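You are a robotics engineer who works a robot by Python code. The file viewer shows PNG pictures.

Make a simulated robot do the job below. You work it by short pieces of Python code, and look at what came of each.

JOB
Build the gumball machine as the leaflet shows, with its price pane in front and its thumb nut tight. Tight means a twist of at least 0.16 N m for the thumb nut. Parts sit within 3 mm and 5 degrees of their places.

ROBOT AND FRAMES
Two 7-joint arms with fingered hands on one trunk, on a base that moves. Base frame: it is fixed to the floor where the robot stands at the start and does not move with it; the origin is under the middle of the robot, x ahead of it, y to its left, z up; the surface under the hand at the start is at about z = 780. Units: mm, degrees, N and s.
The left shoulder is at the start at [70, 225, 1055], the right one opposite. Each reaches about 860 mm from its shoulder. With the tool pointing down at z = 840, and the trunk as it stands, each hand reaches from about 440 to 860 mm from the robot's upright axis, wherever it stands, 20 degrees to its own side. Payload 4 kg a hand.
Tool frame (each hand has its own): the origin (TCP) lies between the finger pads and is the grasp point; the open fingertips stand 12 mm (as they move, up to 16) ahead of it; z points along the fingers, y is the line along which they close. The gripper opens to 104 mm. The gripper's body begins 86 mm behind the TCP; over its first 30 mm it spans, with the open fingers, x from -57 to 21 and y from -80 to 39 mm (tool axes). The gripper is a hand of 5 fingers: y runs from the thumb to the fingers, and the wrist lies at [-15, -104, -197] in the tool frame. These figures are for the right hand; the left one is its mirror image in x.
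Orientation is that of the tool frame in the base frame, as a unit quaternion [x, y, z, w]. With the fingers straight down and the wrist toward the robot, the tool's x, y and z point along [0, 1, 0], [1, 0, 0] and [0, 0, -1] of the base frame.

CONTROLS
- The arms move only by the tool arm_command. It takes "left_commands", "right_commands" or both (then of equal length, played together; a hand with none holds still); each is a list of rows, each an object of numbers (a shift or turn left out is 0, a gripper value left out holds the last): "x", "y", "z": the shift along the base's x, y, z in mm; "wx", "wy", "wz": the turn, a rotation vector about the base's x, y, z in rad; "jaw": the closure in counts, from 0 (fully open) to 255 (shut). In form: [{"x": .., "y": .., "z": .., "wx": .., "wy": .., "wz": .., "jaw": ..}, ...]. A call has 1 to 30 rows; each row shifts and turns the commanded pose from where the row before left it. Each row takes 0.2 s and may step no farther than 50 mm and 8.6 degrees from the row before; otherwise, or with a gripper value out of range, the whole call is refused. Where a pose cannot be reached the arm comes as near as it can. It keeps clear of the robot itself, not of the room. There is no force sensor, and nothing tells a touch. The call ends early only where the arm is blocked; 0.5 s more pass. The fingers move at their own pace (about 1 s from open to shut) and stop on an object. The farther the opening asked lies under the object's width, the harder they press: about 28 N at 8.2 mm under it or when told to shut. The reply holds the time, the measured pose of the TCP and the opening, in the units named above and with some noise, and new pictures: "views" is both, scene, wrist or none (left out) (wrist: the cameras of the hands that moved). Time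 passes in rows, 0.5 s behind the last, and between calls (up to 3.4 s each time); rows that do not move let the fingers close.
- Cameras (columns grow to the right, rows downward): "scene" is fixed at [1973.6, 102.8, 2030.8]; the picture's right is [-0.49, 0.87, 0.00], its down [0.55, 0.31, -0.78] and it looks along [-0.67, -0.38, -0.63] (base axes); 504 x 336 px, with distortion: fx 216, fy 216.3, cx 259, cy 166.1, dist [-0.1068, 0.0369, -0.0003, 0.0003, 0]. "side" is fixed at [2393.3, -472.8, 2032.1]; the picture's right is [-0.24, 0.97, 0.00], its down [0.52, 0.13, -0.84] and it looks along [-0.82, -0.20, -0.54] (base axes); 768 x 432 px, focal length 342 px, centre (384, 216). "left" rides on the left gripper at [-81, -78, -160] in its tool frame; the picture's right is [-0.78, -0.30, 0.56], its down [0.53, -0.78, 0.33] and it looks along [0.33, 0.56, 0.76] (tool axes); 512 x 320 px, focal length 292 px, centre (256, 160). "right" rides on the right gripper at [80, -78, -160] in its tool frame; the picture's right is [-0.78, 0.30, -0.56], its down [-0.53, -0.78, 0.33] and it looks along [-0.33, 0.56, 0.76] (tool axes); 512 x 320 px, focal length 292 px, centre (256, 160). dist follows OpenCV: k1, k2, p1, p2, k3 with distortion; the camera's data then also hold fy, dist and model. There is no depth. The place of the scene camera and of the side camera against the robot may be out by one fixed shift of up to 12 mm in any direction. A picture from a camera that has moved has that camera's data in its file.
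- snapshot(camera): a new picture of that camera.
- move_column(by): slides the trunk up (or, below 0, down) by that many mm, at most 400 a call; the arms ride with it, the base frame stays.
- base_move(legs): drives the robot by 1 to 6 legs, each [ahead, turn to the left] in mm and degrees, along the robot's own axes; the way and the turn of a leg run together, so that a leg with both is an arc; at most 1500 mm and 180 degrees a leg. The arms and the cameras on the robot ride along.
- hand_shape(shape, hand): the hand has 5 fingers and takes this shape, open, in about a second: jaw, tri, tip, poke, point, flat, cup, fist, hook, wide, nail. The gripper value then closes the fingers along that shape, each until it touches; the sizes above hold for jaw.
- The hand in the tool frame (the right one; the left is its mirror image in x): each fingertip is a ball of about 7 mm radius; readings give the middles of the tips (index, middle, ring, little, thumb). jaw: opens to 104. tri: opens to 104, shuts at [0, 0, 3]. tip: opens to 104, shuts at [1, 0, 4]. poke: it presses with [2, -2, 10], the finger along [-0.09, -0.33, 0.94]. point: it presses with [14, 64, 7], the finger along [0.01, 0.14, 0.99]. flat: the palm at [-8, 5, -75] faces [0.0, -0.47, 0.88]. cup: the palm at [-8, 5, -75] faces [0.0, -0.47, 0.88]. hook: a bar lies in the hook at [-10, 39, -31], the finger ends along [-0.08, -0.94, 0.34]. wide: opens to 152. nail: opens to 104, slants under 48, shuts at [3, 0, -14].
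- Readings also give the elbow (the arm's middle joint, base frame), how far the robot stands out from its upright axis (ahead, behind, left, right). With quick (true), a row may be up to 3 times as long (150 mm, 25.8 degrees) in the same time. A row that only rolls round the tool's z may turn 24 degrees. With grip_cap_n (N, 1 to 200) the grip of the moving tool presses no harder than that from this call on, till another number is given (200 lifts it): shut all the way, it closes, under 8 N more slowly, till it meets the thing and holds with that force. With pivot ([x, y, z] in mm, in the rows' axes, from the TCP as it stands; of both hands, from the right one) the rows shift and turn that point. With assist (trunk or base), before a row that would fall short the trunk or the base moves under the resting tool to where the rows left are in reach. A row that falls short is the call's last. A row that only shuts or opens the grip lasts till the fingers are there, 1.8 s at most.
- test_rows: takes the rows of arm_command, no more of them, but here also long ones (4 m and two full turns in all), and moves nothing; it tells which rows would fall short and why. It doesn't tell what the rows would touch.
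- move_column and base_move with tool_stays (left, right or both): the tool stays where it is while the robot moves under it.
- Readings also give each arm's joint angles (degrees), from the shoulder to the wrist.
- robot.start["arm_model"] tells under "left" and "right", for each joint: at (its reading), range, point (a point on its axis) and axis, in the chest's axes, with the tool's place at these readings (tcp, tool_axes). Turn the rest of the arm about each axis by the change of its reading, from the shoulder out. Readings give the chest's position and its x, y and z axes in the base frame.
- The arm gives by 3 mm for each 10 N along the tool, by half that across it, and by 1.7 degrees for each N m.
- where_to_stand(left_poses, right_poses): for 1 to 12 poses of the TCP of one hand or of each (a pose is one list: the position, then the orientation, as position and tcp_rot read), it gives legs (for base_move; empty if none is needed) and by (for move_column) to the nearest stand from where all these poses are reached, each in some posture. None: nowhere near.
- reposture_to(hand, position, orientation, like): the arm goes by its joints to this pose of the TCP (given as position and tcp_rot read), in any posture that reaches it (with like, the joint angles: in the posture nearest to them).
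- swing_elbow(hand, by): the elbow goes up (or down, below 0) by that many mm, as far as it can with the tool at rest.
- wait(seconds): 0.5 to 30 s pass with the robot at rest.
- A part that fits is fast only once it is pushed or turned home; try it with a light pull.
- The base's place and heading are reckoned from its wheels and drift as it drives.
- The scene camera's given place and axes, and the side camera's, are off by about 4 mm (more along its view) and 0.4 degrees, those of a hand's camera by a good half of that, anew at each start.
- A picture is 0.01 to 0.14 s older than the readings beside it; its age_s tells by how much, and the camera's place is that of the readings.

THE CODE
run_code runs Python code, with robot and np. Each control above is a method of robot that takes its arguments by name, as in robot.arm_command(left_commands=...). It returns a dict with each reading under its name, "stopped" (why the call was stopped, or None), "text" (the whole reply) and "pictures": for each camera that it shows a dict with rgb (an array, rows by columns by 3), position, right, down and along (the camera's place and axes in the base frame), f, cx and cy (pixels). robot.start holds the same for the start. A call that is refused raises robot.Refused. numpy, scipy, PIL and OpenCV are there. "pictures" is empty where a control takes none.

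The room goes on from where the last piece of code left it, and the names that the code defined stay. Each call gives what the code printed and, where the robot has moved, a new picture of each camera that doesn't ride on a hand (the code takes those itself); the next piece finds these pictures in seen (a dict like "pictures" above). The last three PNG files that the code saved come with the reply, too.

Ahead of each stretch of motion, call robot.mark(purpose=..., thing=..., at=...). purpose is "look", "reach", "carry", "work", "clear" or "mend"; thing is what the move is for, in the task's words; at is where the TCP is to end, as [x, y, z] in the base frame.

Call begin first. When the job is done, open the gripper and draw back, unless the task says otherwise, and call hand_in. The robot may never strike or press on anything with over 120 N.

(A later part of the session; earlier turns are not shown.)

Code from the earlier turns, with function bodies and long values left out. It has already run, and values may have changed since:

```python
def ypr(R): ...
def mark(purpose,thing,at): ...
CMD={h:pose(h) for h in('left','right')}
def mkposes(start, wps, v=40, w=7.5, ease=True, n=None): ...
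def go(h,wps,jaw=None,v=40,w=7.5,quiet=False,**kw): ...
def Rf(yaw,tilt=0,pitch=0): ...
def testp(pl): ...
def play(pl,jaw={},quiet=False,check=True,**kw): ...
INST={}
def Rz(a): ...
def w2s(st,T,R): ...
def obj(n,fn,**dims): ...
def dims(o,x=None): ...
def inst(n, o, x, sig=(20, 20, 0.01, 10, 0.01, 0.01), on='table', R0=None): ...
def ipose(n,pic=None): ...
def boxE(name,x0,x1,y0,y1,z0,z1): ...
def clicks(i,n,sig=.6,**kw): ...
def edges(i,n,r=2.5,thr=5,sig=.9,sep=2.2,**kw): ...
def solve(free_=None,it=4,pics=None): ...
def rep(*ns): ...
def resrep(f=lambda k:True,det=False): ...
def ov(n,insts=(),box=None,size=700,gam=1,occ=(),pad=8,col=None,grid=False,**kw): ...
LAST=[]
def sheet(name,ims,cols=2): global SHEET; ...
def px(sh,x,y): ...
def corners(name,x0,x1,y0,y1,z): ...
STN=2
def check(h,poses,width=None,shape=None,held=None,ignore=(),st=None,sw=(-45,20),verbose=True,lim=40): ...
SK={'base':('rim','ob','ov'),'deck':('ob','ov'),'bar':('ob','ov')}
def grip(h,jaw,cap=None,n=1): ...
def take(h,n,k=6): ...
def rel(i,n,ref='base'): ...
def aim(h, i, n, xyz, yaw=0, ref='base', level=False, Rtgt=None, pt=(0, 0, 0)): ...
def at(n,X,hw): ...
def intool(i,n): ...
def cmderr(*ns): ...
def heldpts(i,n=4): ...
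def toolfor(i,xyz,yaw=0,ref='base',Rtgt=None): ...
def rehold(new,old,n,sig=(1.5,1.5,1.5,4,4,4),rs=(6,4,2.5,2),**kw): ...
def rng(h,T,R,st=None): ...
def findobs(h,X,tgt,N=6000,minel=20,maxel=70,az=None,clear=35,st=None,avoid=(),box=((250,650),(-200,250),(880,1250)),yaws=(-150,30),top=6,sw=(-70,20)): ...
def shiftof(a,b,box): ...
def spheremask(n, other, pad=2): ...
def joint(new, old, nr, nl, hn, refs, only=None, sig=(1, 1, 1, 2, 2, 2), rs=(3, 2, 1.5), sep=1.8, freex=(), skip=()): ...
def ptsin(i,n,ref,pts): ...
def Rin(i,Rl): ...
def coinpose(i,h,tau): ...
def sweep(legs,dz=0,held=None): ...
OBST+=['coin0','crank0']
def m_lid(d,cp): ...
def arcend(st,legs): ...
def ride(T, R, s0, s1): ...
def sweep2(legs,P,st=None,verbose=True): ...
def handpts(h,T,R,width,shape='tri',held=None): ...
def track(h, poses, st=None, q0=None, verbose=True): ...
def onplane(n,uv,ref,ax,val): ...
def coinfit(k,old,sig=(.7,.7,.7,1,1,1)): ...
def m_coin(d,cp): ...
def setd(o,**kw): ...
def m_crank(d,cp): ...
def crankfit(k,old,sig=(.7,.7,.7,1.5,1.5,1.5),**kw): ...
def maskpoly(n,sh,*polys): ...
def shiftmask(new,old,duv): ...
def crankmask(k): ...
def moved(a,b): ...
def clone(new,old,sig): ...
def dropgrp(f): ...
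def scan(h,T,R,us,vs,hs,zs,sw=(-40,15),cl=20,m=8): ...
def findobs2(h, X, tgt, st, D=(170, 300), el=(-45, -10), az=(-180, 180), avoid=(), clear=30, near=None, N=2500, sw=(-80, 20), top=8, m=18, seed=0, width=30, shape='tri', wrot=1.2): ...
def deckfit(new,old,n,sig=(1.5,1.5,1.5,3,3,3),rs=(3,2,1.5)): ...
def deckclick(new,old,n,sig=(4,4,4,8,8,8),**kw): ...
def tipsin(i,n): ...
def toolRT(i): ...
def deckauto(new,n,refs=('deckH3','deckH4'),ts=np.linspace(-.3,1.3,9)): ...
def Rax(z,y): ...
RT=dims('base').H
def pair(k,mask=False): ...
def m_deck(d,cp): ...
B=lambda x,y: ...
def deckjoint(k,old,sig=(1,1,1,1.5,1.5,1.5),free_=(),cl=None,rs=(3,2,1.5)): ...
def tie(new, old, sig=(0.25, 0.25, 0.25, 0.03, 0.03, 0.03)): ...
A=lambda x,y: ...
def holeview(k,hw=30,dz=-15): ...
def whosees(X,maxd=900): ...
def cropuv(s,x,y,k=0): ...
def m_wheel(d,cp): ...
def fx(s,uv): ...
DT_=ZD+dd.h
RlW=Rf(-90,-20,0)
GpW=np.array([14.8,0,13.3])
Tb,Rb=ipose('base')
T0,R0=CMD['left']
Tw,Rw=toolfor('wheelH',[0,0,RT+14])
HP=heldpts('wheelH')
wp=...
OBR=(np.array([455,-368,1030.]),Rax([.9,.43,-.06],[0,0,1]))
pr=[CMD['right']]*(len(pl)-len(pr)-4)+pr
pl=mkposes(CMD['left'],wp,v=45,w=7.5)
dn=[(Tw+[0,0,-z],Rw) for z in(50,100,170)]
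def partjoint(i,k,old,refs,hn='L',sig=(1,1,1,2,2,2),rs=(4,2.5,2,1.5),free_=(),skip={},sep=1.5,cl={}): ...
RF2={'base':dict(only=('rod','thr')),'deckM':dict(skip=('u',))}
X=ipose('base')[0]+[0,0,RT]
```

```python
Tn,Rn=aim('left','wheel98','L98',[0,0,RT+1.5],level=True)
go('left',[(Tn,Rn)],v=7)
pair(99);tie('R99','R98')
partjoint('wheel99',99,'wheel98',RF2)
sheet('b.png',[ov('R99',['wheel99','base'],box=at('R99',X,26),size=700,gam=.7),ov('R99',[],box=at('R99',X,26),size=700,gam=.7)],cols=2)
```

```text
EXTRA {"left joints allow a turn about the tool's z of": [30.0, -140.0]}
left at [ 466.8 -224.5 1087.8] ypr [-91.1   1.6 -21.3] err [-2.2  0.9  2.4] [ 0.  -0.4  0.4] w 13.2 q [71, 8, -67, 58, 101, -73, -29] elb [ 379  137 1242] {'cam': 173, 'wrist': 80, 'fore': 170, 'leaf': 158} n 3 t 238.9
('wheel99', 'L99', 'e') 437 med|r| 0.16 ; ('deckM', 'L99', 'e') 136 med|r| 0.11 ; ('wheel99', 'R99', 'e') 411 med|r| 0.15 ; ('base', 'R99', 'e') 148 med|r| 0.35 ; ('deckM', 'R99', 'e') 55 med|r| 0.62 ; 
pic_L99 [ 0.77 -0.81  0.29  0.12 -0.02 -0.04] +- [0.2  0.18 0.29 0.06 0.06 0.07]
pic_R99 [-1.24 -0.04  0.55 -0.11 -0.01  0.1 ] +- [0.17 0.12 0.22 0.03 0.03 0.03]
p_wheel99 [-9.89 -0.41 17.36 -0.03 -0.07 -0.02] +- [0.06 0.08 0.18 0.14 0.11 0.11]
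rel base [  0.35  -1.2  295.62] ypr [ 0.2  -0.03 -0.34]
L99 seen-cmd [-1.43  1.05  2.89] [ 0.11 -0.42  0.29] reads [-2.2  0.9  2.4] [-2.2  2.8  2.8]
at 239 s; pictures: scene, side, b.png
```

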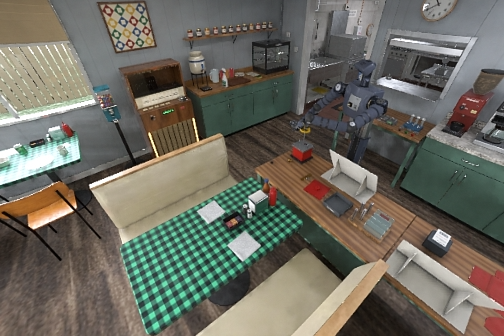

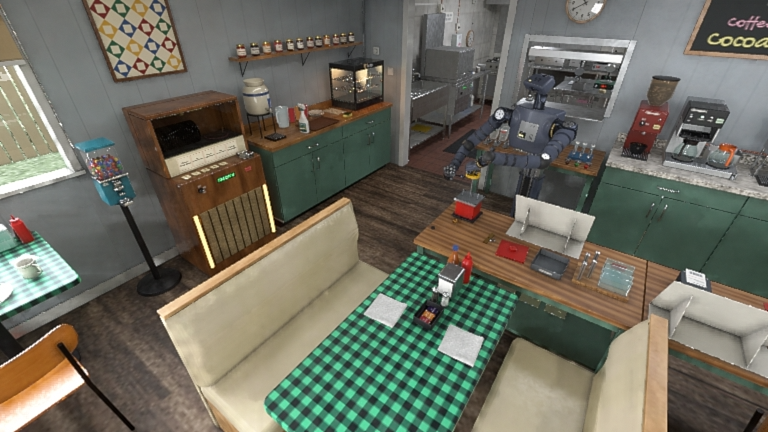

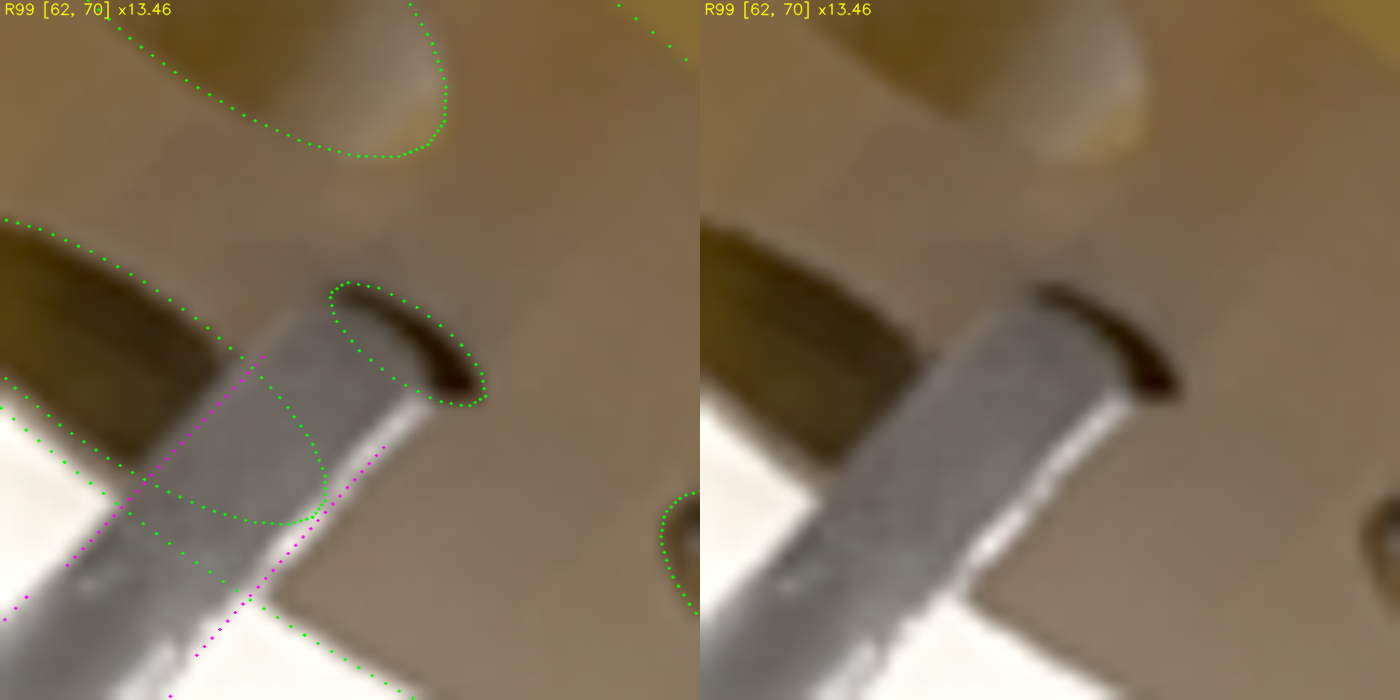

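```python
T0,R0=CMD['left'];d=np.array([-.7,1.5,0])
play({'left':[(T0+d+[0,0,-1],R0),(T0+d+[0,0,-3],R0),(T0+d+[0,0,-6],R0),(T0+d+[0,0,-9],R0)]})
pair(100);tie('R100','R99')
partjoint('wheel100',100,'wheel99',RF2)
sheet('b.png',[ov('R100',['wheel100','base'],box=at('R100',X-[0,0,8],26),size=700,gam=.7),ov('R100',[],box=at('R100',X-[0,0,8],26),size=700,gam=.7)],cols=2)
```

```text
EXTRA {"left joints allow a turn about the tool's z of": [30.0, -140.0]}
left at [ 466.1 -221.6 1079.1] ypr [-91.    1.4 -21.4] err [-2.2  2.2  2.7] [ 0.1 -0.4  0.5] w 13.2 q [70, 8, -68, 58, 100, -72, -30] elb [ 374  143 1235] {'cam': 166, 'wrist': 74, 'fore': 164, 'leaf': 151} n 4 t 240.0
('wheel100', 'L100', 'e') 425 med|r| 0.15 ; ('deckM', 'L100', 'e') 139 med|r| 0.12 ; ('wheel100', 'R100', 'e') 424 med|r| 0.17 ; ('base', 'R100', 'e') 139 med|r| 0.33 ; ('deckM', 'R100', 'e') 56 med|r| 0.49 ; 
pic_L100 [-0.39 -0.9   0.19  0.09  0.01 -0.04] +- [0.19 0.18 0.28 0.06 0.06 0.07]
pic_R100 [-1.22  0.01  0.6  -0.13 -0.01  0.11] +- [0.17 0.12 0.22 0.03 0.03 0.03]
p_wheel100 [-9.98  0.43 16.77 -3.8   0.37 -2.06] +- [0.06 0.08 0.19 0.14 0.1  0.11]
rel base [ -0.47  -0.91 287.74] ypr [3.68 2.17 1.39]
L100 seen-cmd [-1.63  0.72  3.39] [ 0.14 -0.35  0.36] reads [-2.2  2.2  2.7] [-0.3  1.   3.7]
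at 240 s; pictures: scene, side, b.png
```

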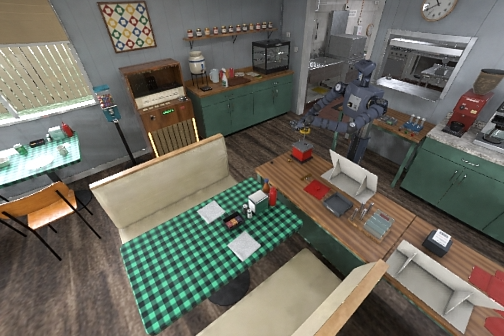

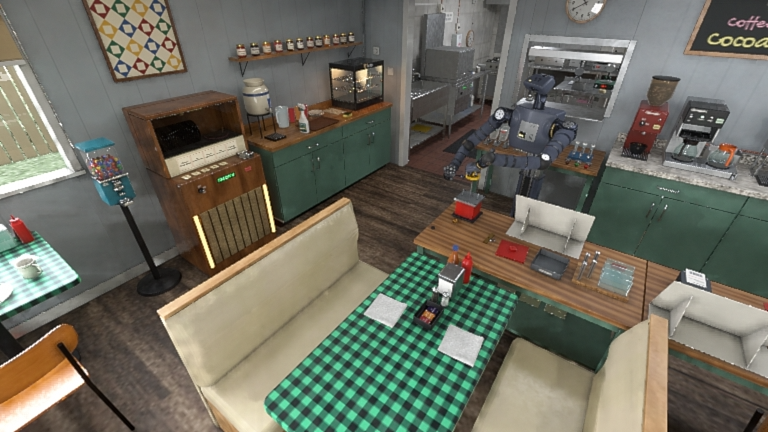

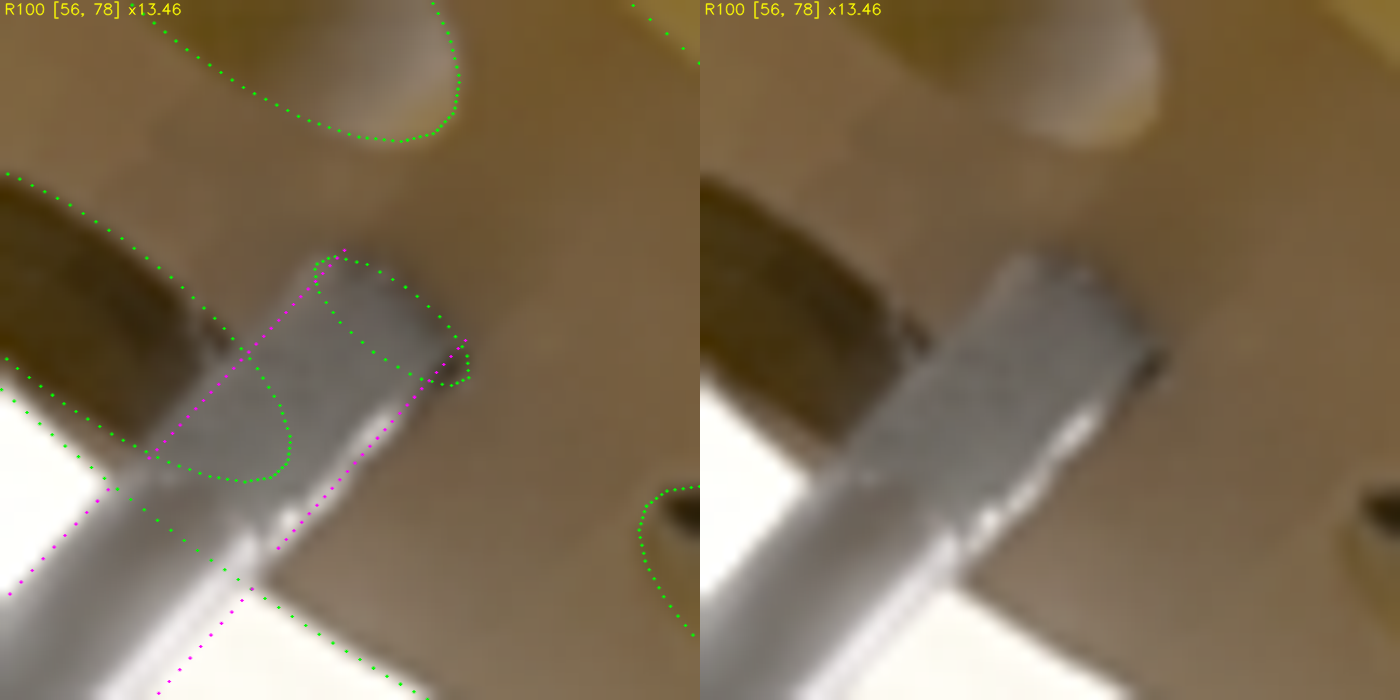

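```python
Tn,Rn=aim('left','wheel100','L100',[-.2,0.1,RT-17],level=True,yaw=1)
go('left',[(Tn,Rn),(Tn+[0,0,-8],Rn)],v=4.5)
pair(101);tie('R101','R100')
partjoint('wheel101',101,'wheel100',RF2)
sheet('b.png',[ov('R101',['wheel101','base'],box=at('R101',X-[0,0,25],26),size=700,gam=.7),ov('L101',['wheel101','base'],box=at('L101',X-[0,0,10],40),size=700,gam=.7)],cols=2)
```

```text
EXTRA {"left joints allow a turn about the tool's z of": [30.0, -140.0]}
left at [ 465.2 -222.4 1060. ] ypr [-94.    2.9 -19.4] err [-3.   1.   2.4] [-0.  -0.1  0.2] w 13.1 q [68, 8, -67, 57, 100, -72, -36] elb [ 373  141 1226] {'cam': 149, 'wrist': 59, 'fore': 149, 'leaf': 139} n 6 t 241.6
('wheel101', 'L101', 'e') 429 med|r| 0.14 ; ('deckM', 'L101', 'e') 155 med|r| 0.18 ; ('wheel101', 'R101', 'e') 439 med|r| 0.15 ; ('base', 'R101', 'e') 117 med|r| 0.27 ; ('deckM', 'R101', 'e') 55 med|r| 0.47 ; 
pic_L101 [ 0.59 -1.19  0.9   0.14  0.05 -0.08] +- [0.18 0.17 0.27 0.06 0.06 0.07]
pic_R101 [-1.22  0.03  0.59 -0.15 -0.02  0.11] +- [0.17 0.12 0.22 0.03 0.03 0.03]
p_wheel101 [-10.01   0.43  16.77  -0.39   0.19  -0.01] +- [0.06 0.08 0.18 0.13 0.1  0.1 ]
rel base [ -0.24  -0.88 267.93] ypr [0.97 0.35 0.26]
L101 seen-cmd [-1.71 -0.19  2.92] [ 0.06 -0.    0.03] reads [-3.   1.   2.4] [-1.6  1.   1.6]
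at 242 s; pictures: scene, side, b.png
```

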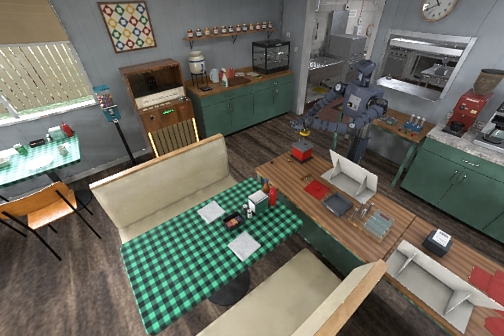

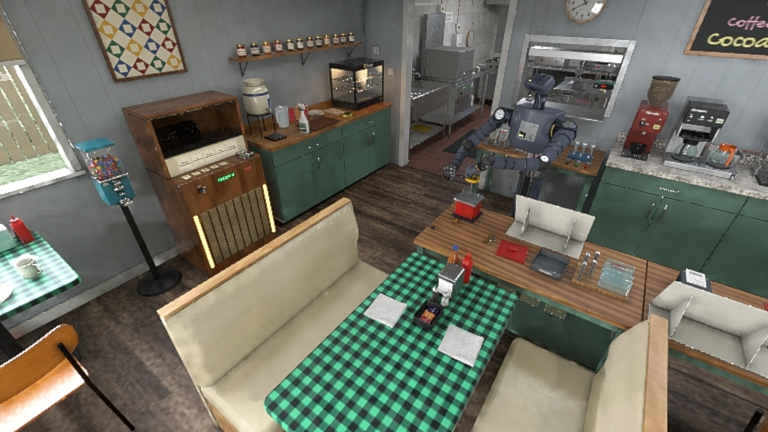

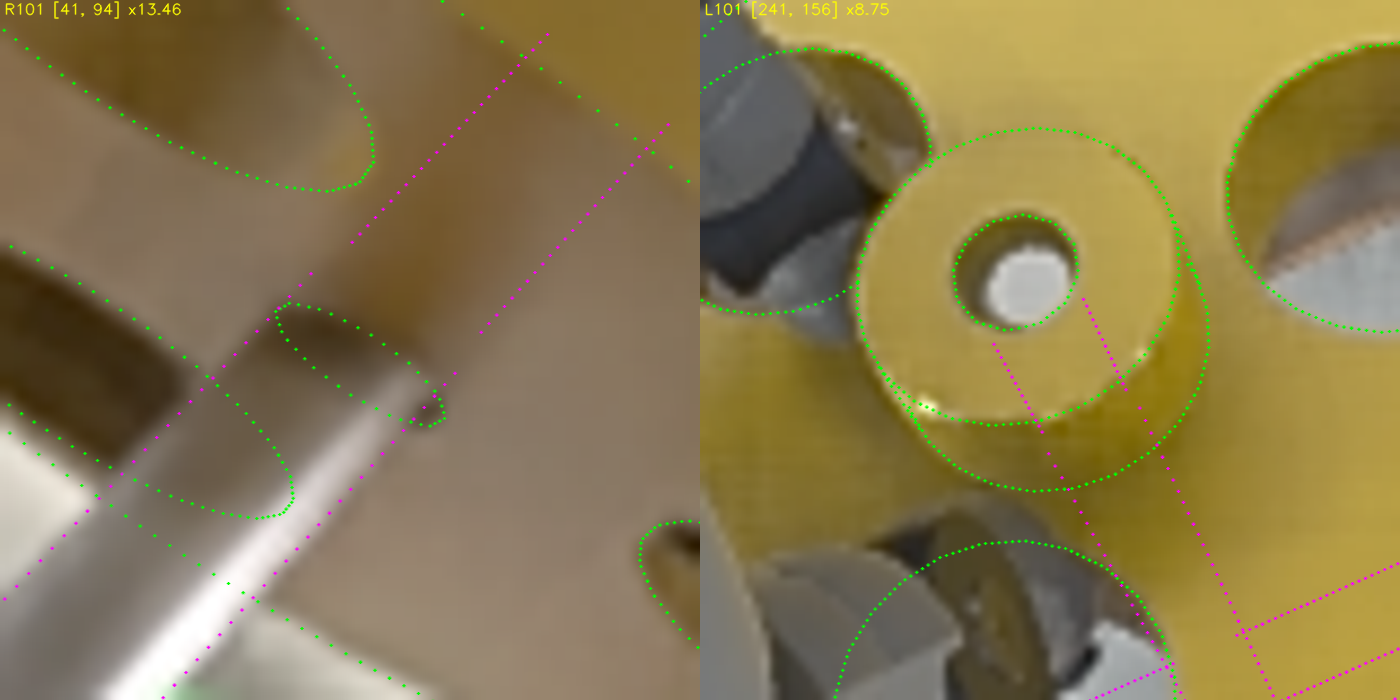

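```python
T0,R0=CMD['left'];z0=rel('wheel101','L101')[0][2]
p=mkposes(CMD['left'],[(T0+[0,.6,-20],R0),(T0+[0,.6,-(z0-DT_-16)],R0)],v=14)
check('left',p+[(T0+[0,.6,-(z0-DT_)],R0)],width=14,shape='tip')
play({'left':p})
pair(102);tie('R102','R101')
partjoint('wheel102',102,'wheel101',RF2,skip={'R':('',)})
print('above deck',rel('wheel102','L102')[0][2]-DT_)
sheet('b.png',[ov('R102',['wheel102','base'],box=(0,120,200,320),size=700,gam=.7),ov('L102',['wheel102','deckM','base'],box=(200,0,512,320),size=700,gam=.7,occ=['wheel102','deckM','bodyM'])],cols=2)
```

```text
check 11 {'hand-base': (6, 0, 16), 'hand-deckM': (-2, 10, 11), 'hand-bodyM': (35, 10, 20)}
EXTRA {"left joints allow a turn about the tool's z of": [10.0, -130.0]}
left at [ 465.1 -222.8  948.2] ypr [-94.1   3.  -19.4] err [-3.1  0.1  4.5] [-0.2 -0.1  0.1] w 13.1 q [61, 2, -69, 41, 100, -66, -51] elb [ 345  109 1184] {'cam': 70, 'wrist': 31, 'fore': 92, 'leaf': 79} n 10 t 243.9
('wheel102', 'L102', 'e') 396 med|r| 0.12 ; ('base', 'L102', 'e') 79 med|r| 0.61 ; ('deckM', 'L102', 'e') 375 med|r| 0.09 ; ('base', 'R102', 'e') 176 med|r| 0.29 ; ('deckM', 'R102', 'e') 47 med|r| 0.14 ; 
pic_L102 [ 0.85  0.11  0.42 -0.05 -0.38 -0.05] +- [0.05 0.08 0.15 0.07 0.03 0.05]
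pic_R102 [-1.28  0.25  0.59 -0.14 -0.01  0.11] +- [0.19 0.13 0.25 0.03 0.03 0.03]
p_wheel102 [-9.35  0.33 16.68 -0.99  0.01  0.95] +- [0.08 0.12 0.29 0.17 0.19 0.32]
rel base [ -0.01   0.06 155.44] ypr [ 1.86 -1.03  0.27]
L102 seen-cmd [-2.19  0.14  4.58] [-0.22 -0.46 -0.05] reads [-3.1  0.1  4.5] [-3.  -0.   3.8]
above deck 17.39855967153875
at 244 s; pictures: scene, side, b.png
```

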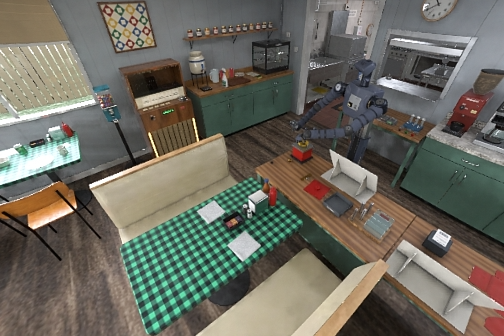

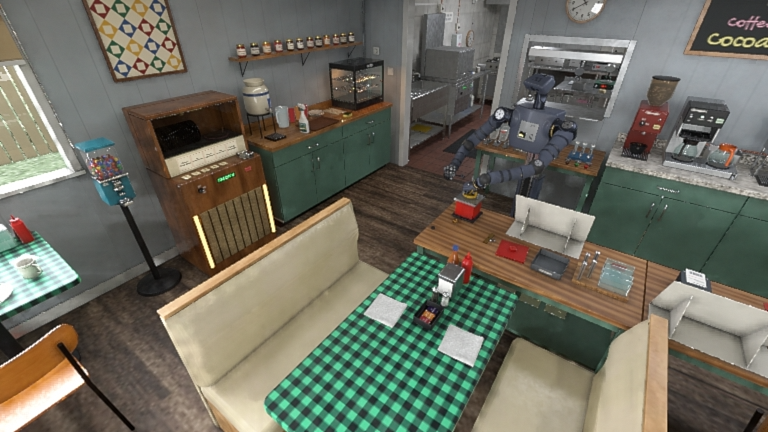

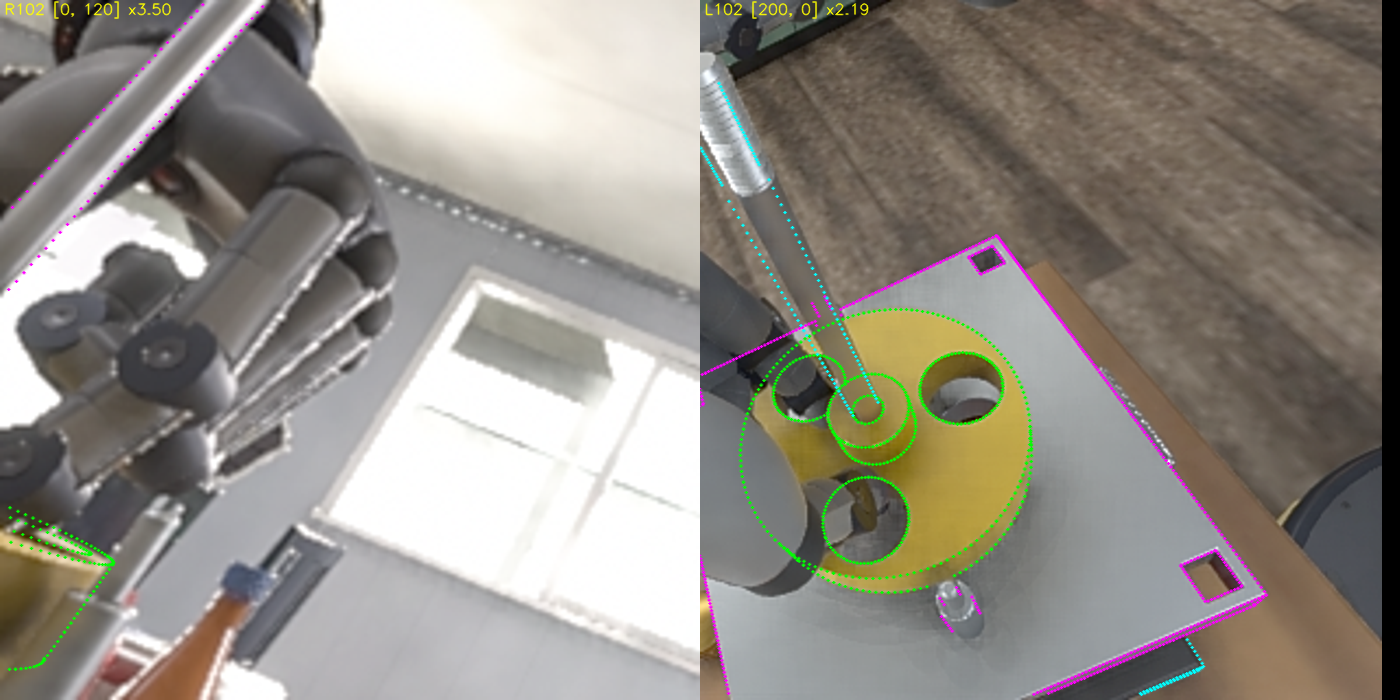

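```python
Tn,Rn=aim('left','wheel102','L102',[0,0,DT_-1.0],level=False,yaw=0)
go('left',[(Tn,Rn)],v=6)
pair(103);tie('R103','R102')
partjoint('wheel103',103,'wheel102',{'deckM':dict(skip=('u',))},skip={'R':('',)})
print('above deck',rel('wheel103','L103')[0][2]-DT_);tipsin('wheel103','L103')
sheet('b.png',[ov('L103',['wheel103','deckM'],box=(220,110,460,320),size=750,gam=.7,occ=['wheel103','deckM','bodyM']),ov('L103',[],box=(220,110,460,320),size=750,gam=.7)],cols=2)
```

```text
EXTRA {"left joints allow a turn about the tool's z of": [10.0, -130.0]}
left at [ 464.6 -222.9  931.3] ypr [-95.7   3.2 -19.2] err [-3.6  0.6  6. ] [-0.4 -0.2  0.3] w 13.1 q [60, -1, -68, 35, 100, -68, -56] elb [ 339   92 1186] {'cam': 65, 'wrist': 31, 'fore': 90, 'leaf': 78} n 5 t 245.2
('wheel103', 'L103', 'e') 393 med|r| 0.11 ; ('deckM', 'L103', 'e') 437 med|r| 0.09 ; ('deckM', 'R103', 'e') 55 med|r| 0.52 ; 
pic_L103 [ 1.32 -0.74  0.66 -0.04  0.02 -0.12] +- [0.07 0.06 0.13 0.07 0.08 0.05]
pic_R103 [-1.32  0.37  0.59 -0.14 -0.01  0.11] +- [0.23 0.14 0.25 0.03 0.03 0.03]
p_wheel103 [-9.14  0.24 16.39  0.79 -0.11 -0.23] +- [0.08 0.12 0.28 0.17 0.19 0.32]
rel base [  0.73   0.31 140.12] ypr [-0.48 -0.49 -0.27]
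L103 seen-cmd [-1.68  0.52  7.38] [-0.41 -0.13  0.2 ] reads [-3.6  0.6  6. ] [-2.4  2.   7.4]
above deck 2.0787678830426444
tips in part [array([ 11.1, -11.3,  10.7]), array([13. , 11.7, 10.5])] world tilt [-0.5 -0.5 -0.3]
at 245 s; pictures: scene, side, b.png
```

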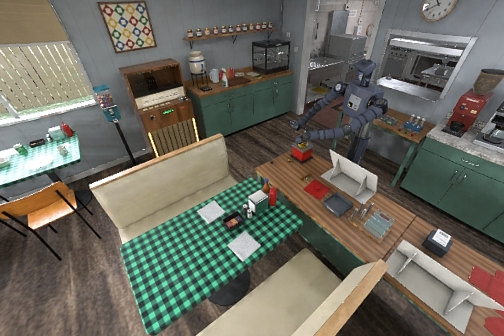

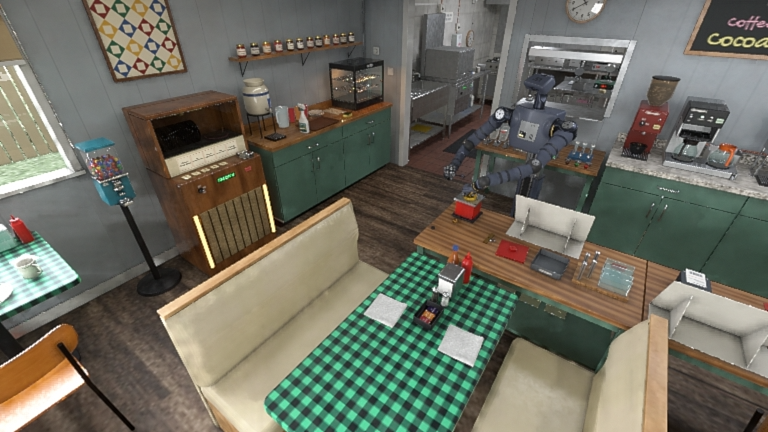

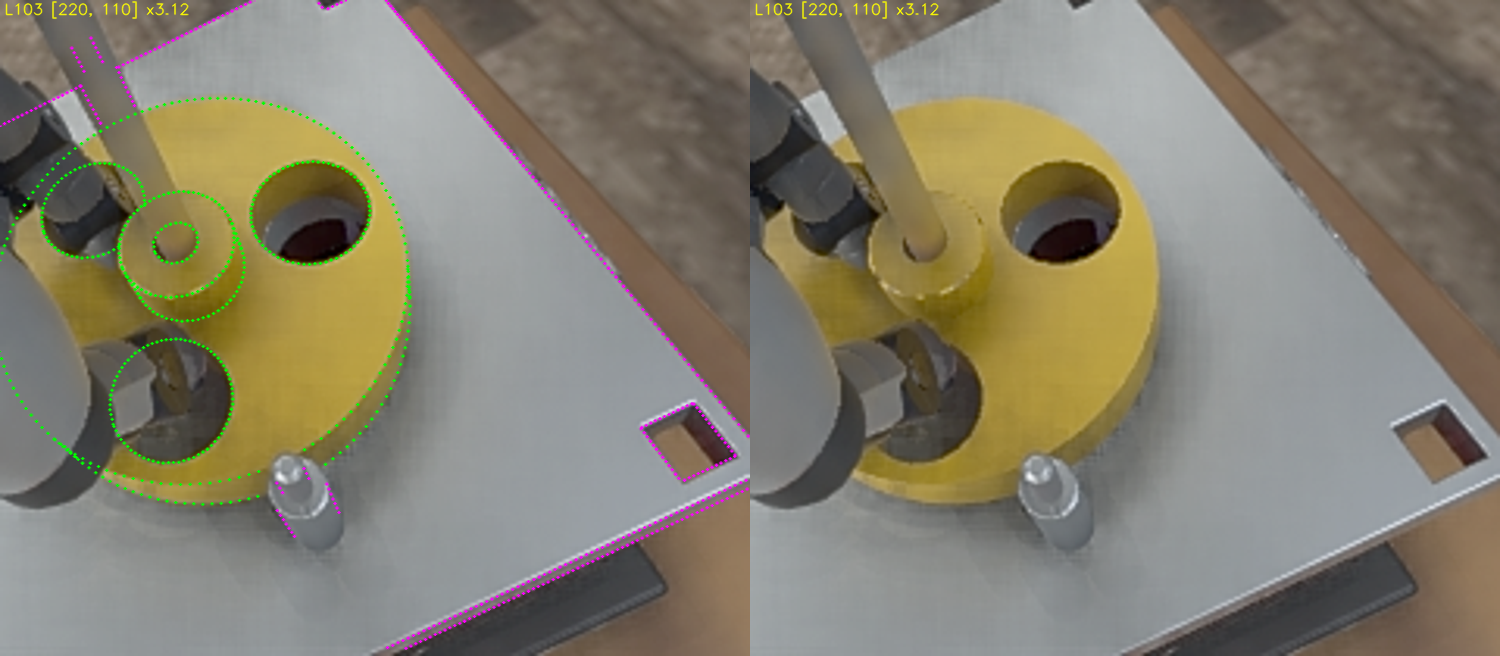

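```python
sheet('a.png',[ov('L94',[],box=(260,80,420,240),size=800),ov('L94',[],box=(370,95,512,265),size=800)],cols=2)
sheet('b.png',[ov('L95',[],box=(295,0,512,195),size=1300)],cols=1)
print(whosees([633,1,788],600))
sheet('c.png',[ov(n,['bar0'],size=500,pad=25) for d_,n,uv,fr in [w for w in whosees([633,1,788],600) if w[3]>10][:6]],cols=3)
```

```text
[(247, 'R10', [263, 145], 0), (248, 'R9', [263, 146], 0), (301, 'R8', [223, 172], 38), (315, 'R7', [338, 145], 0), (362, 'R6', [292, 157], 0), (387, 'R26', [249, 212], 21), (388, 'R25', [248, 211], 22), (406, 'R27', [220, 205], 48), (413, 'R24', [208, 205], 57), (414, 'R46', [21, 194], 22), (433, 'R5', [265, 124], 2), (491, 'R20', [132, 119], 118), (495, 'R17', [313, 160], 0), (496, 'R16', [307, 161], 0), (497, 'R21', [141, 126], 112), (501, 'R56', [139, 73], 72), (501, 'R57', [139, 73], 72), (503, 'R54', [120, 64], 63), (504, 'R53', [116, 61], 61), (504, 'R55', [129, 65], 64), (509, 'R52', [127, 60], 60), (513, 'R33', [258, 22], 21), (513, 'right0', [90, 90], 90), (522, 'R18', [282, 163], 0), (526, 'R31', [245, 141], 7), (528, 'R30', [243, 143], 9), (534, 'L93', [180, 186], 0), (538, 'R19', [130, 136], 123), (540, 'R29', [223, 145], 30), (542, 'L92', [185, 188], 0), (550, 'R32', [215, 143], 37), (559, 'R4', [158, 21], 21), (570, 'L63', [271, 314], 3), (573, 'L51', [265, 318], 1), (580, 'L91', [213, 201], 0), (596, 'L83', [295, 203], 53)]
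at 245 s; pictures: a.png, b.png, c.png
```

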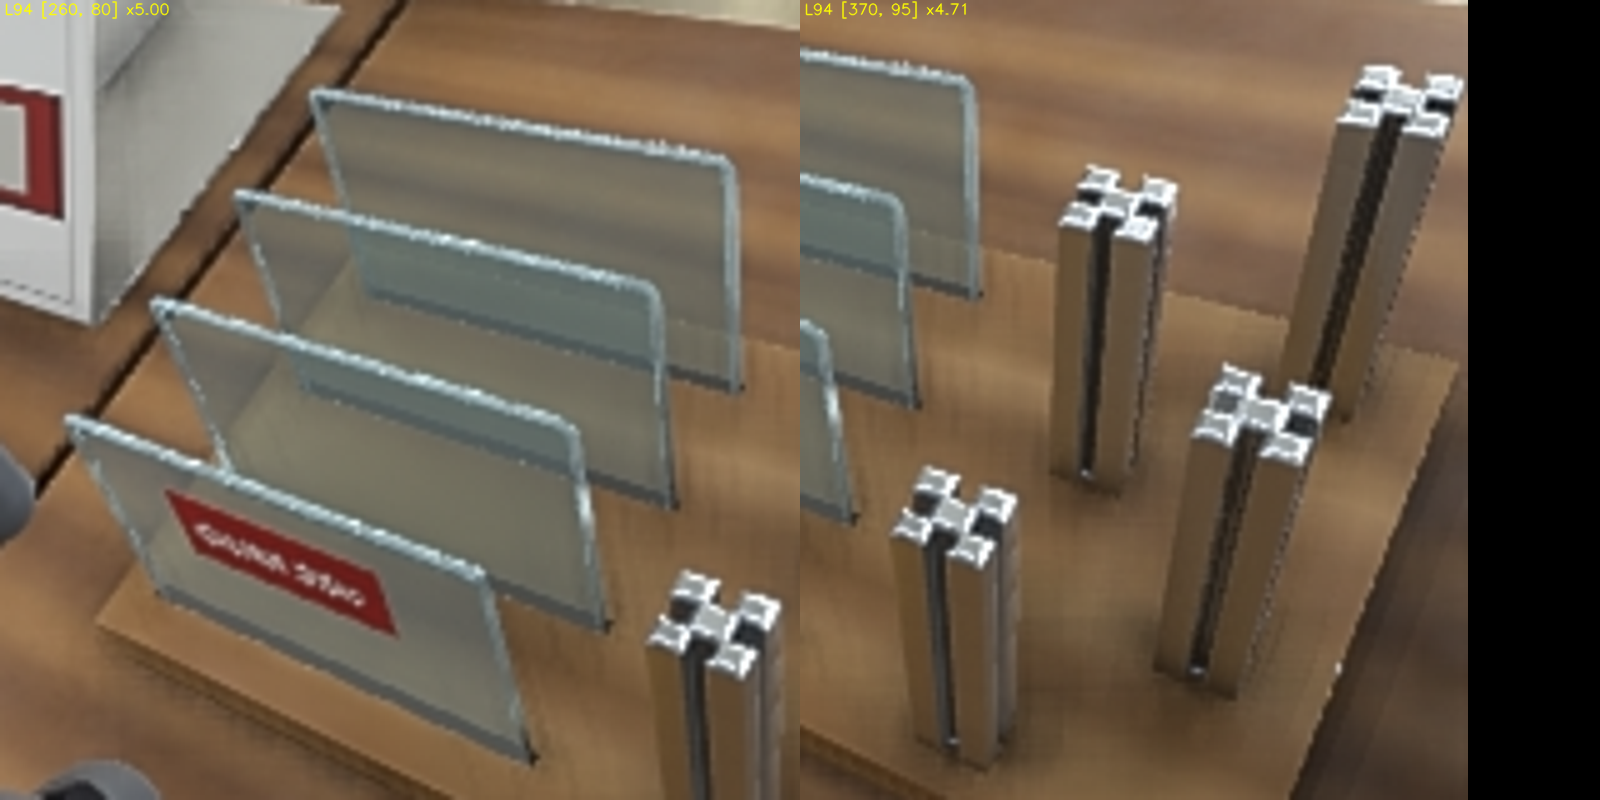

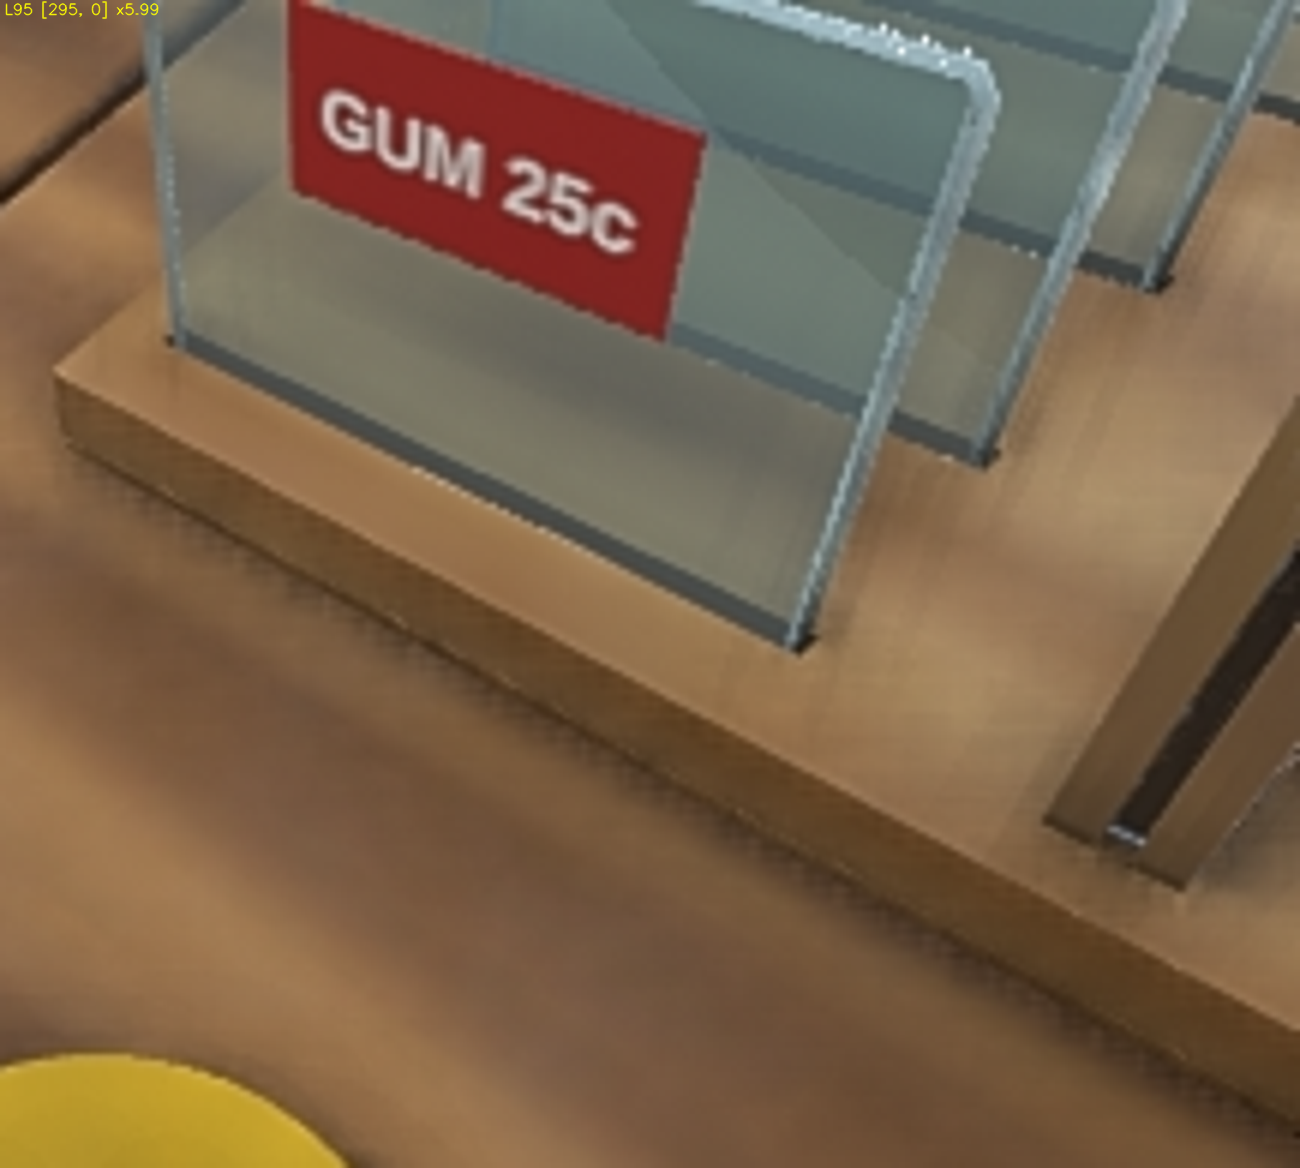

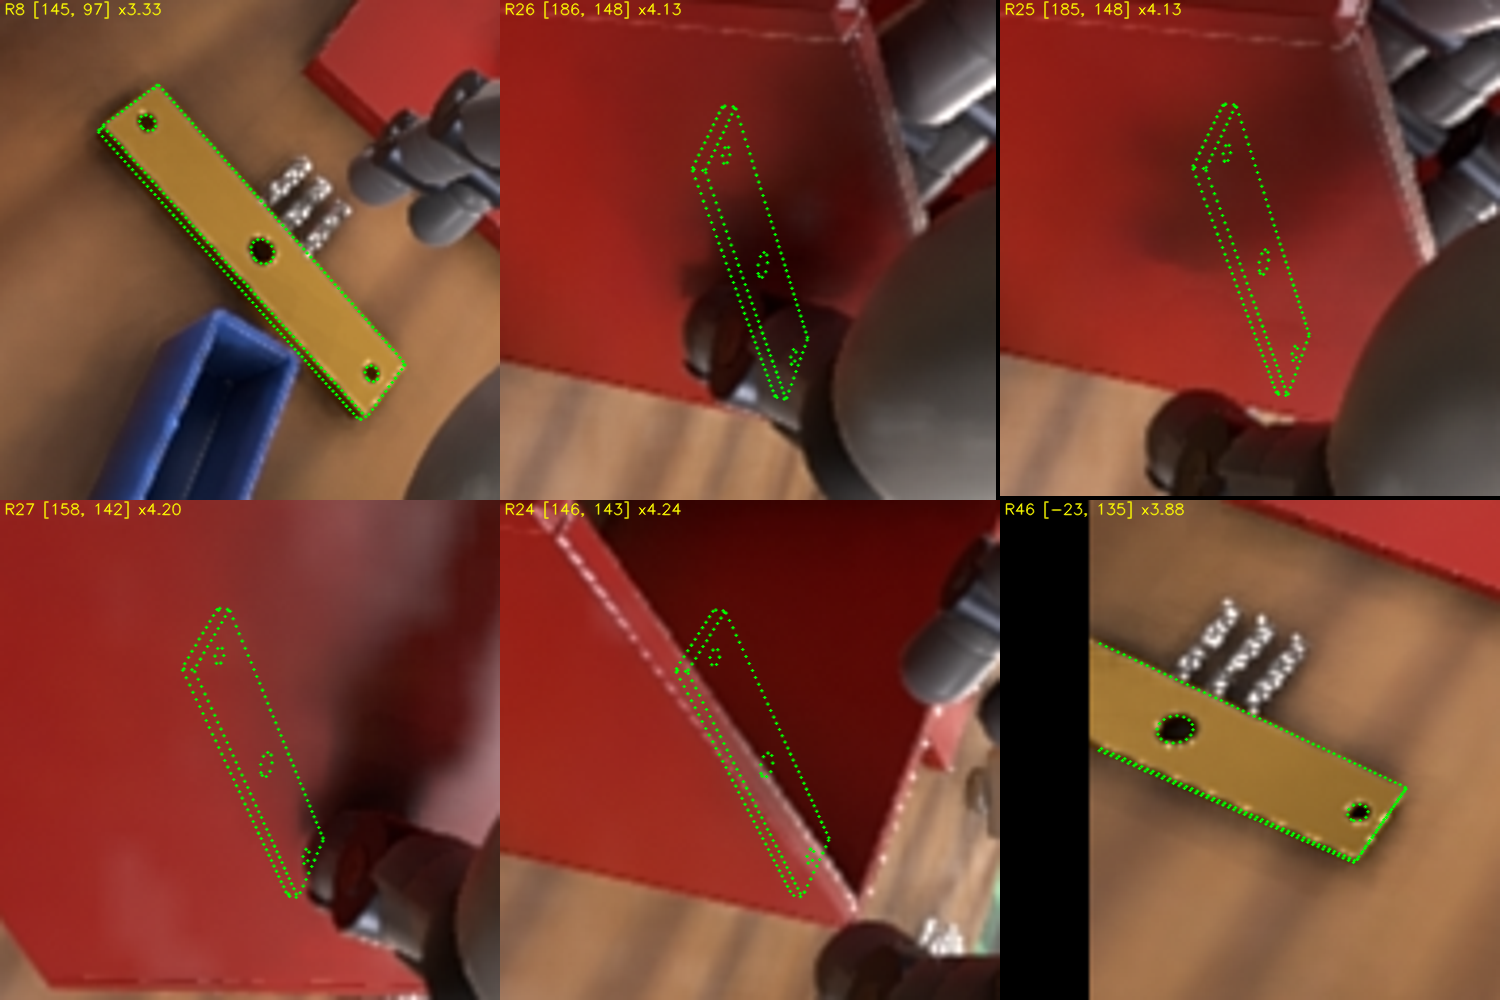

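```python
def m_rack(d,cp):
    return dict(e=boxE('o',-d.a,d.a,-d.b,d.b,0,d.h),b=[(-d.a,d.a,-d.b,d.b,0,d.h)],p={**corners('t',-d.a,d.a,-d.b,d.b,d.h),**corners('b',-d.a,d.a,-d.b,d.b,0)})
def m_post(d,cp):
    e={};b=[(-d.c,d.c,-d.c,d.c,0,d.H),(-d.p,d.p,-d.p,d.p,-d.L,1)];a,g=d.a,d.g
    for k,(sx,sy) in dict(FR=(-1,-1),FL=(-1,1),BR=(1,-1),BL=(1,1)).items():
        e['v'+k]=[(sx*a,sy*a,0),(sx*a,sy*a,d.H)];e['gx'+k]=[(sx*a,sy*g,0),(sx*a,sy*g,d.H)];e['gy'+k]=[(sx*g,sy*a,0),(sx*g,sy*a,d.H)]
        for nm,z in(('t',d.H),('b',0)): e[nm+'x'+k]=[(sx*a,sy*g,z),(sx*a,sy*a,z)];e[nm+'y'+k]=[(sx*g,sy*a,z),(sx*a,sy*a,z)]
        b.append((*sorted((sx*g,sx*a)),*sorted((sy*g,sy*a)),0,d.H));e['peg'+k]=[(sx*d.p,sy*d.p,0),(sx*d.p,sy*d.p,-d.L+d.tp)]
    return dict(e=e,b=b,p={**corners('t',-a,a,-a,a,d.H),**corners('b',-a,a,-a,a,0),'top':(0,0,d.H),'tip':(0,0,-d.L)})
def m_pane(d,cp):
    e={};t,w,H,c=d.t,d.w,d.H,d.c
    for k,x in(('F',-t),('B',t)):
        e['top'+k]=[(x,-w+c,H),(x,w-c,H)];e['bot'+k]=[(x,-w+c,0),(x,w-c,0)];e['L'+k]=[(x,w,c),(x,w,H-c)];e['R'+k]=[(x,-w,c),(x,-w,H-c)]
    e.update({'lab_t':[(-t,-d.lw,d.l1),(-t,d.lw,d.l1)],'lab_b':[(-t,-d.lw,d.l0),(-t,d.lw,d.l0)],'lab_l':[(-t,d.lw,d.l0),(-t,d.lw,d.l1)],'lab_r':[(-t,-d.lw,d.l0),(-t,-d.lw,d.l1)]})
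    return dict(e=e,b=[(-.3,.3,-w,w,0,H)],p={'TL':(0,w,H),'TR':(0,-w,H),'BL':(0,w,0),'BR':(0,-w,0),'SL':(-t,w,d.sl),'SR':(-t,-w,d.sl),'lTL':(-t,d.lw,d.l1),'lTR':(-t,-d.lw,d.l1),'lBL':(-t,d.lw,d.l0),'lBR':(-t,-d.lw,d.l0)})
obj('rack',m_rack,a=(95,20),b=(145,20),h=(16,4))
obj('post',m_post,a=(9.3,1),g=(2.3,.7),c=(4,.7),H=(100,8),p=(4.7,.3),L=(12,2),tp=(4,1))
obj('pane',m_pane,t=(1.7,.5),w=(61,2),H=(100,8),c=(3,.01),sl=(14,2),lw=(32,5),l0=(55,10),l1=(82,10))
inst('rack','rack',[660,600,0,0,0,0],(30,30,.01,10,.01,.01))
A_=lambda x,y:px('a',x,y);B_=lambda x,y:px('b',x,y)
clicks('rack','L94',tFL=A_(97,622),tFR=(460.3,294.7),tBR=A_(1456,363));clicks('rack','L95',tFL=B_(55,370),bFL=B_(65,440))
solve(['p_rack','d_rack'],it=5)
for r_ in(3,2):
    for n in('L94','L95'): edges('rack',n,r=r_)
    solve(['p_rack','d_rack'],it=3)
rep('p_rack','d_rack');resrep(lambda k:k[0]=='rack');hr_=dims('rack').h
PC={'NL':dict(tFL=(890,530),tFR=(985,565),tBR=(1018,495),tBL=(925,467),bFL=(915,740),bFR=(985,768)),'NR':dict(tFL=(1192,433),tFR=(1298,463),tBR=(1332,392),tBL=(1225,366),bFL=(1155,668),bFR=(1233,698)),'FL':dict(tFL=(1058,220),tFR=(1148,240),tBR=(1177,183),tBL=(1088,166),bFL=(1053,473),bFR=(1122,496)),'FR':dict(tFL=(1337,118),tFR=(1437,137),tBR=(1463,78),tBL=(1368,66),bFR=(1345,420))}
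for k,(x,y) in dict(NL=(-60,-50),NR=(0,-100),FL=(40,-50),FR=(80,-100)).items():
    inst('post'+k,'post',[x,y,hr_,0,0,0],(40,40,.1,1,.2,.2),on='rack');clicks('post'+k,'L94',**{a:A_(*b) for a,b in PC[k].items()})
clicks('postNL','L95',bFL=B_(1045,820),bFR=B_(1183,890))
QC=[dict(TL=(66,418),TR=(487,568),SL=(160,595),SR=(530,762),lTL=(165,488),lTR=(378,572),lBL=(195,548),lBR=(398,637)),dict(TL=(152,298),TR=(578,420),SR=(604,628)),dict(TL=(236,192),TR=(658,283),SR=(674,506)),dict(TL=(312,90),TR=(735,157),SR=(738,388))]
for k in range(4):
    inst('pane%d'%k,'pane',[-70+46*k,60,hr_-14,0,0,0],(30,30,.1,.3,.3,2),on='rack');clicks('pane%d'%k,'L94',**{a:A_(*b) for a,b in QC[k].items()})
setd('pane',sl=(14,.01))
clicks('pane0','L95',SL=B_(178,348),SR=B_(795,648),TR=B_(1000,65),lTR=B_(707,133),lBL=B_(292,190),lBR=B_(665,343));clicks('pane1','L95',SR=B_(982,463));clicks('pane2','L95',SR=B_(1152,290))
FR_=['p_post*','p_pane*','d_post','d_pane','p_rack','d_rack'];solve(FR_,it=6,pics=['L94','L95'])
rep('p_rack','d_rack','d_post','d_pane',*['p_post'+k for k in PC],*['p_pane%d'%k for k in range(4)]);resrep(lambda k:k[1] in('L94','L95'))
RK=['rack']+['post'+k for k in PC]+['pane%d'%k for k in range(4)]
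for i in RK: print(i,ipose(i)[0].round(1))
sheet('a.png',[ov('L94',RK,box=(260,80,512,310),size=1400,occ=RK[:5],col=[(0,255,0)]+[(255,0,255)]*4+[(255,255,0)]*4,skip=('lab',))],cols=1)
```

```text
p_rack [655.49 618.11   0.     0.54   0.     0.  ] +- [0.15 0.22 0.01 0.04 0.01 0.01]
d_rack a=85.08(0.12) b=125.10(0.22) h=17.47(0.15)
('rack', 'L94', 'c') 6 med|r| 0.54 ; ('rack', 'L95', 'c') 4 med|r| 0.31 ; ('rack', 'L94', 'e') 369 med|r| 0.26 ; ('rack', 'L95', 'e') 382 med|r| 0.16 ; 
p_rack [655.48 618.11   0.     0.56   0.     0.  ] +- [0.15 0.22 0.01 0.04 0.01 0.01]
d_rack a=85.07(0.12) b=125.10(0.22) h=17.47(0.15)
d_post a=8.73(0.09) g=2.30(0.70) c=4.00(0.70) H=108.52(0.54) p=4.70(0.30) L=12.00(2.00) tp=4.00(1.00)
d_pane t=1.89(0.42) w=60.87(0.26) H=106.84(0.63) c=3.00(0.01) sl=14.00(0.01) lw=32.02(0.28) l0=58.56(0.57) l1=90.23(0.68)
p_postNL [-65.65 -60.82  17.47   0.48   0.11  -0.01] +- [0.34 0.33 0.1  0.74 0.14 0.17]
p_postNR [ -21.87 -101.03   17.47   -0.18    0.03    0.01] +- [0.46 0.37 0.1  0.75 0.16 0.18]
p_postFL [ 22.41 -61.11  17.47   0.17  -0.07  -0.  ] +- [0.53 0.41 0.1  0.8  0.17 0.18]
p_postFR [  66.26 -100.48   17.47   -0.82    0.15    0.03] +- [0.65 0.44 0.1  0.8  0.17 0.19]
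p_pane0 [-65.89  49.03   3.48   0.21  -0.2    0.3 ] +- [0.68 0.39 0.1  0.21 0.22 0.45]
p_pane1 [-20.95  48.97   3.47   0.16   0.04  -0.14] +- [0.89 0.56 0.1  0.27 0.25 0.6 ]
p_pane2 [22.6  48.96  3.47  0.12 -0.01  0.01] +- [0.94 0.56 0.1  0.27 0.25 0.66]
p_pane3 [67.84 48.89  3.47  0.12 -0.01 -0.55] +- [1.32 0.73 0.1  0.28 0.26 0.82]
('wheel0', 'L95', 'e') 474 med|r| 0.09 ; ('wheel0', 'L94', 'e') 78 med|r| 0.08 ; ('rack', 'L94', 'c') 6 med|r| 0.55 ; ('rack', 'L95', 'c') 4 med|r| 0.33 ; ('rack', 'L94', 'e') 369 med|r| 0.26 ; ('rack', 'L95', 'e') 382 med|r| 0.16 ; ('postNL', 'L94', 'c') 12 med|r| 0.42 ; ('postNR', 'L94', 'c') 12 med|r| 0.22 ; ('postFL', 'L94', 'c') 12 med|r| 0.17 ; ('postFR', 'L94', 'c') 10 med|r| 0.20 ; ('postNL', 'L95', 'c') 4 med|r| 0.18 ; ('pane0', 'L94', 'c') 16 med|r| 0.31 ; ('pane1', 'L94', 'c') 6 med|r| 0.24 ; ('pane2', 'L94', 'c') 6 med|r| 0.20 ; ('pane3', 'L94', 'c') 6 med|r| 0.19 ; ('pane0', 'L95', 'c') 12 med|r| 0.19 ; ('pane1', 'L95', 'c') 2 med|r| 0.06 ; ('pane2', 'L95', 'c') 2 med|r| 0.19 ; 
rack [655.5 618.1 780.1]
postNL [590.4 556.7 797.6]
postNR [634.6 516.9 797.6]
postFL [678.5 557.2 797.6]
postFR [722.7 518.3 797.6]
pane0 [589.1 666.5 783.6]
pane1 [634.1 666.9 783.6]
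pane2 [677.6 667.3 783.6]
pane3 [722.8 667.7 783.6]
at 245 s; pictures: a.png
```

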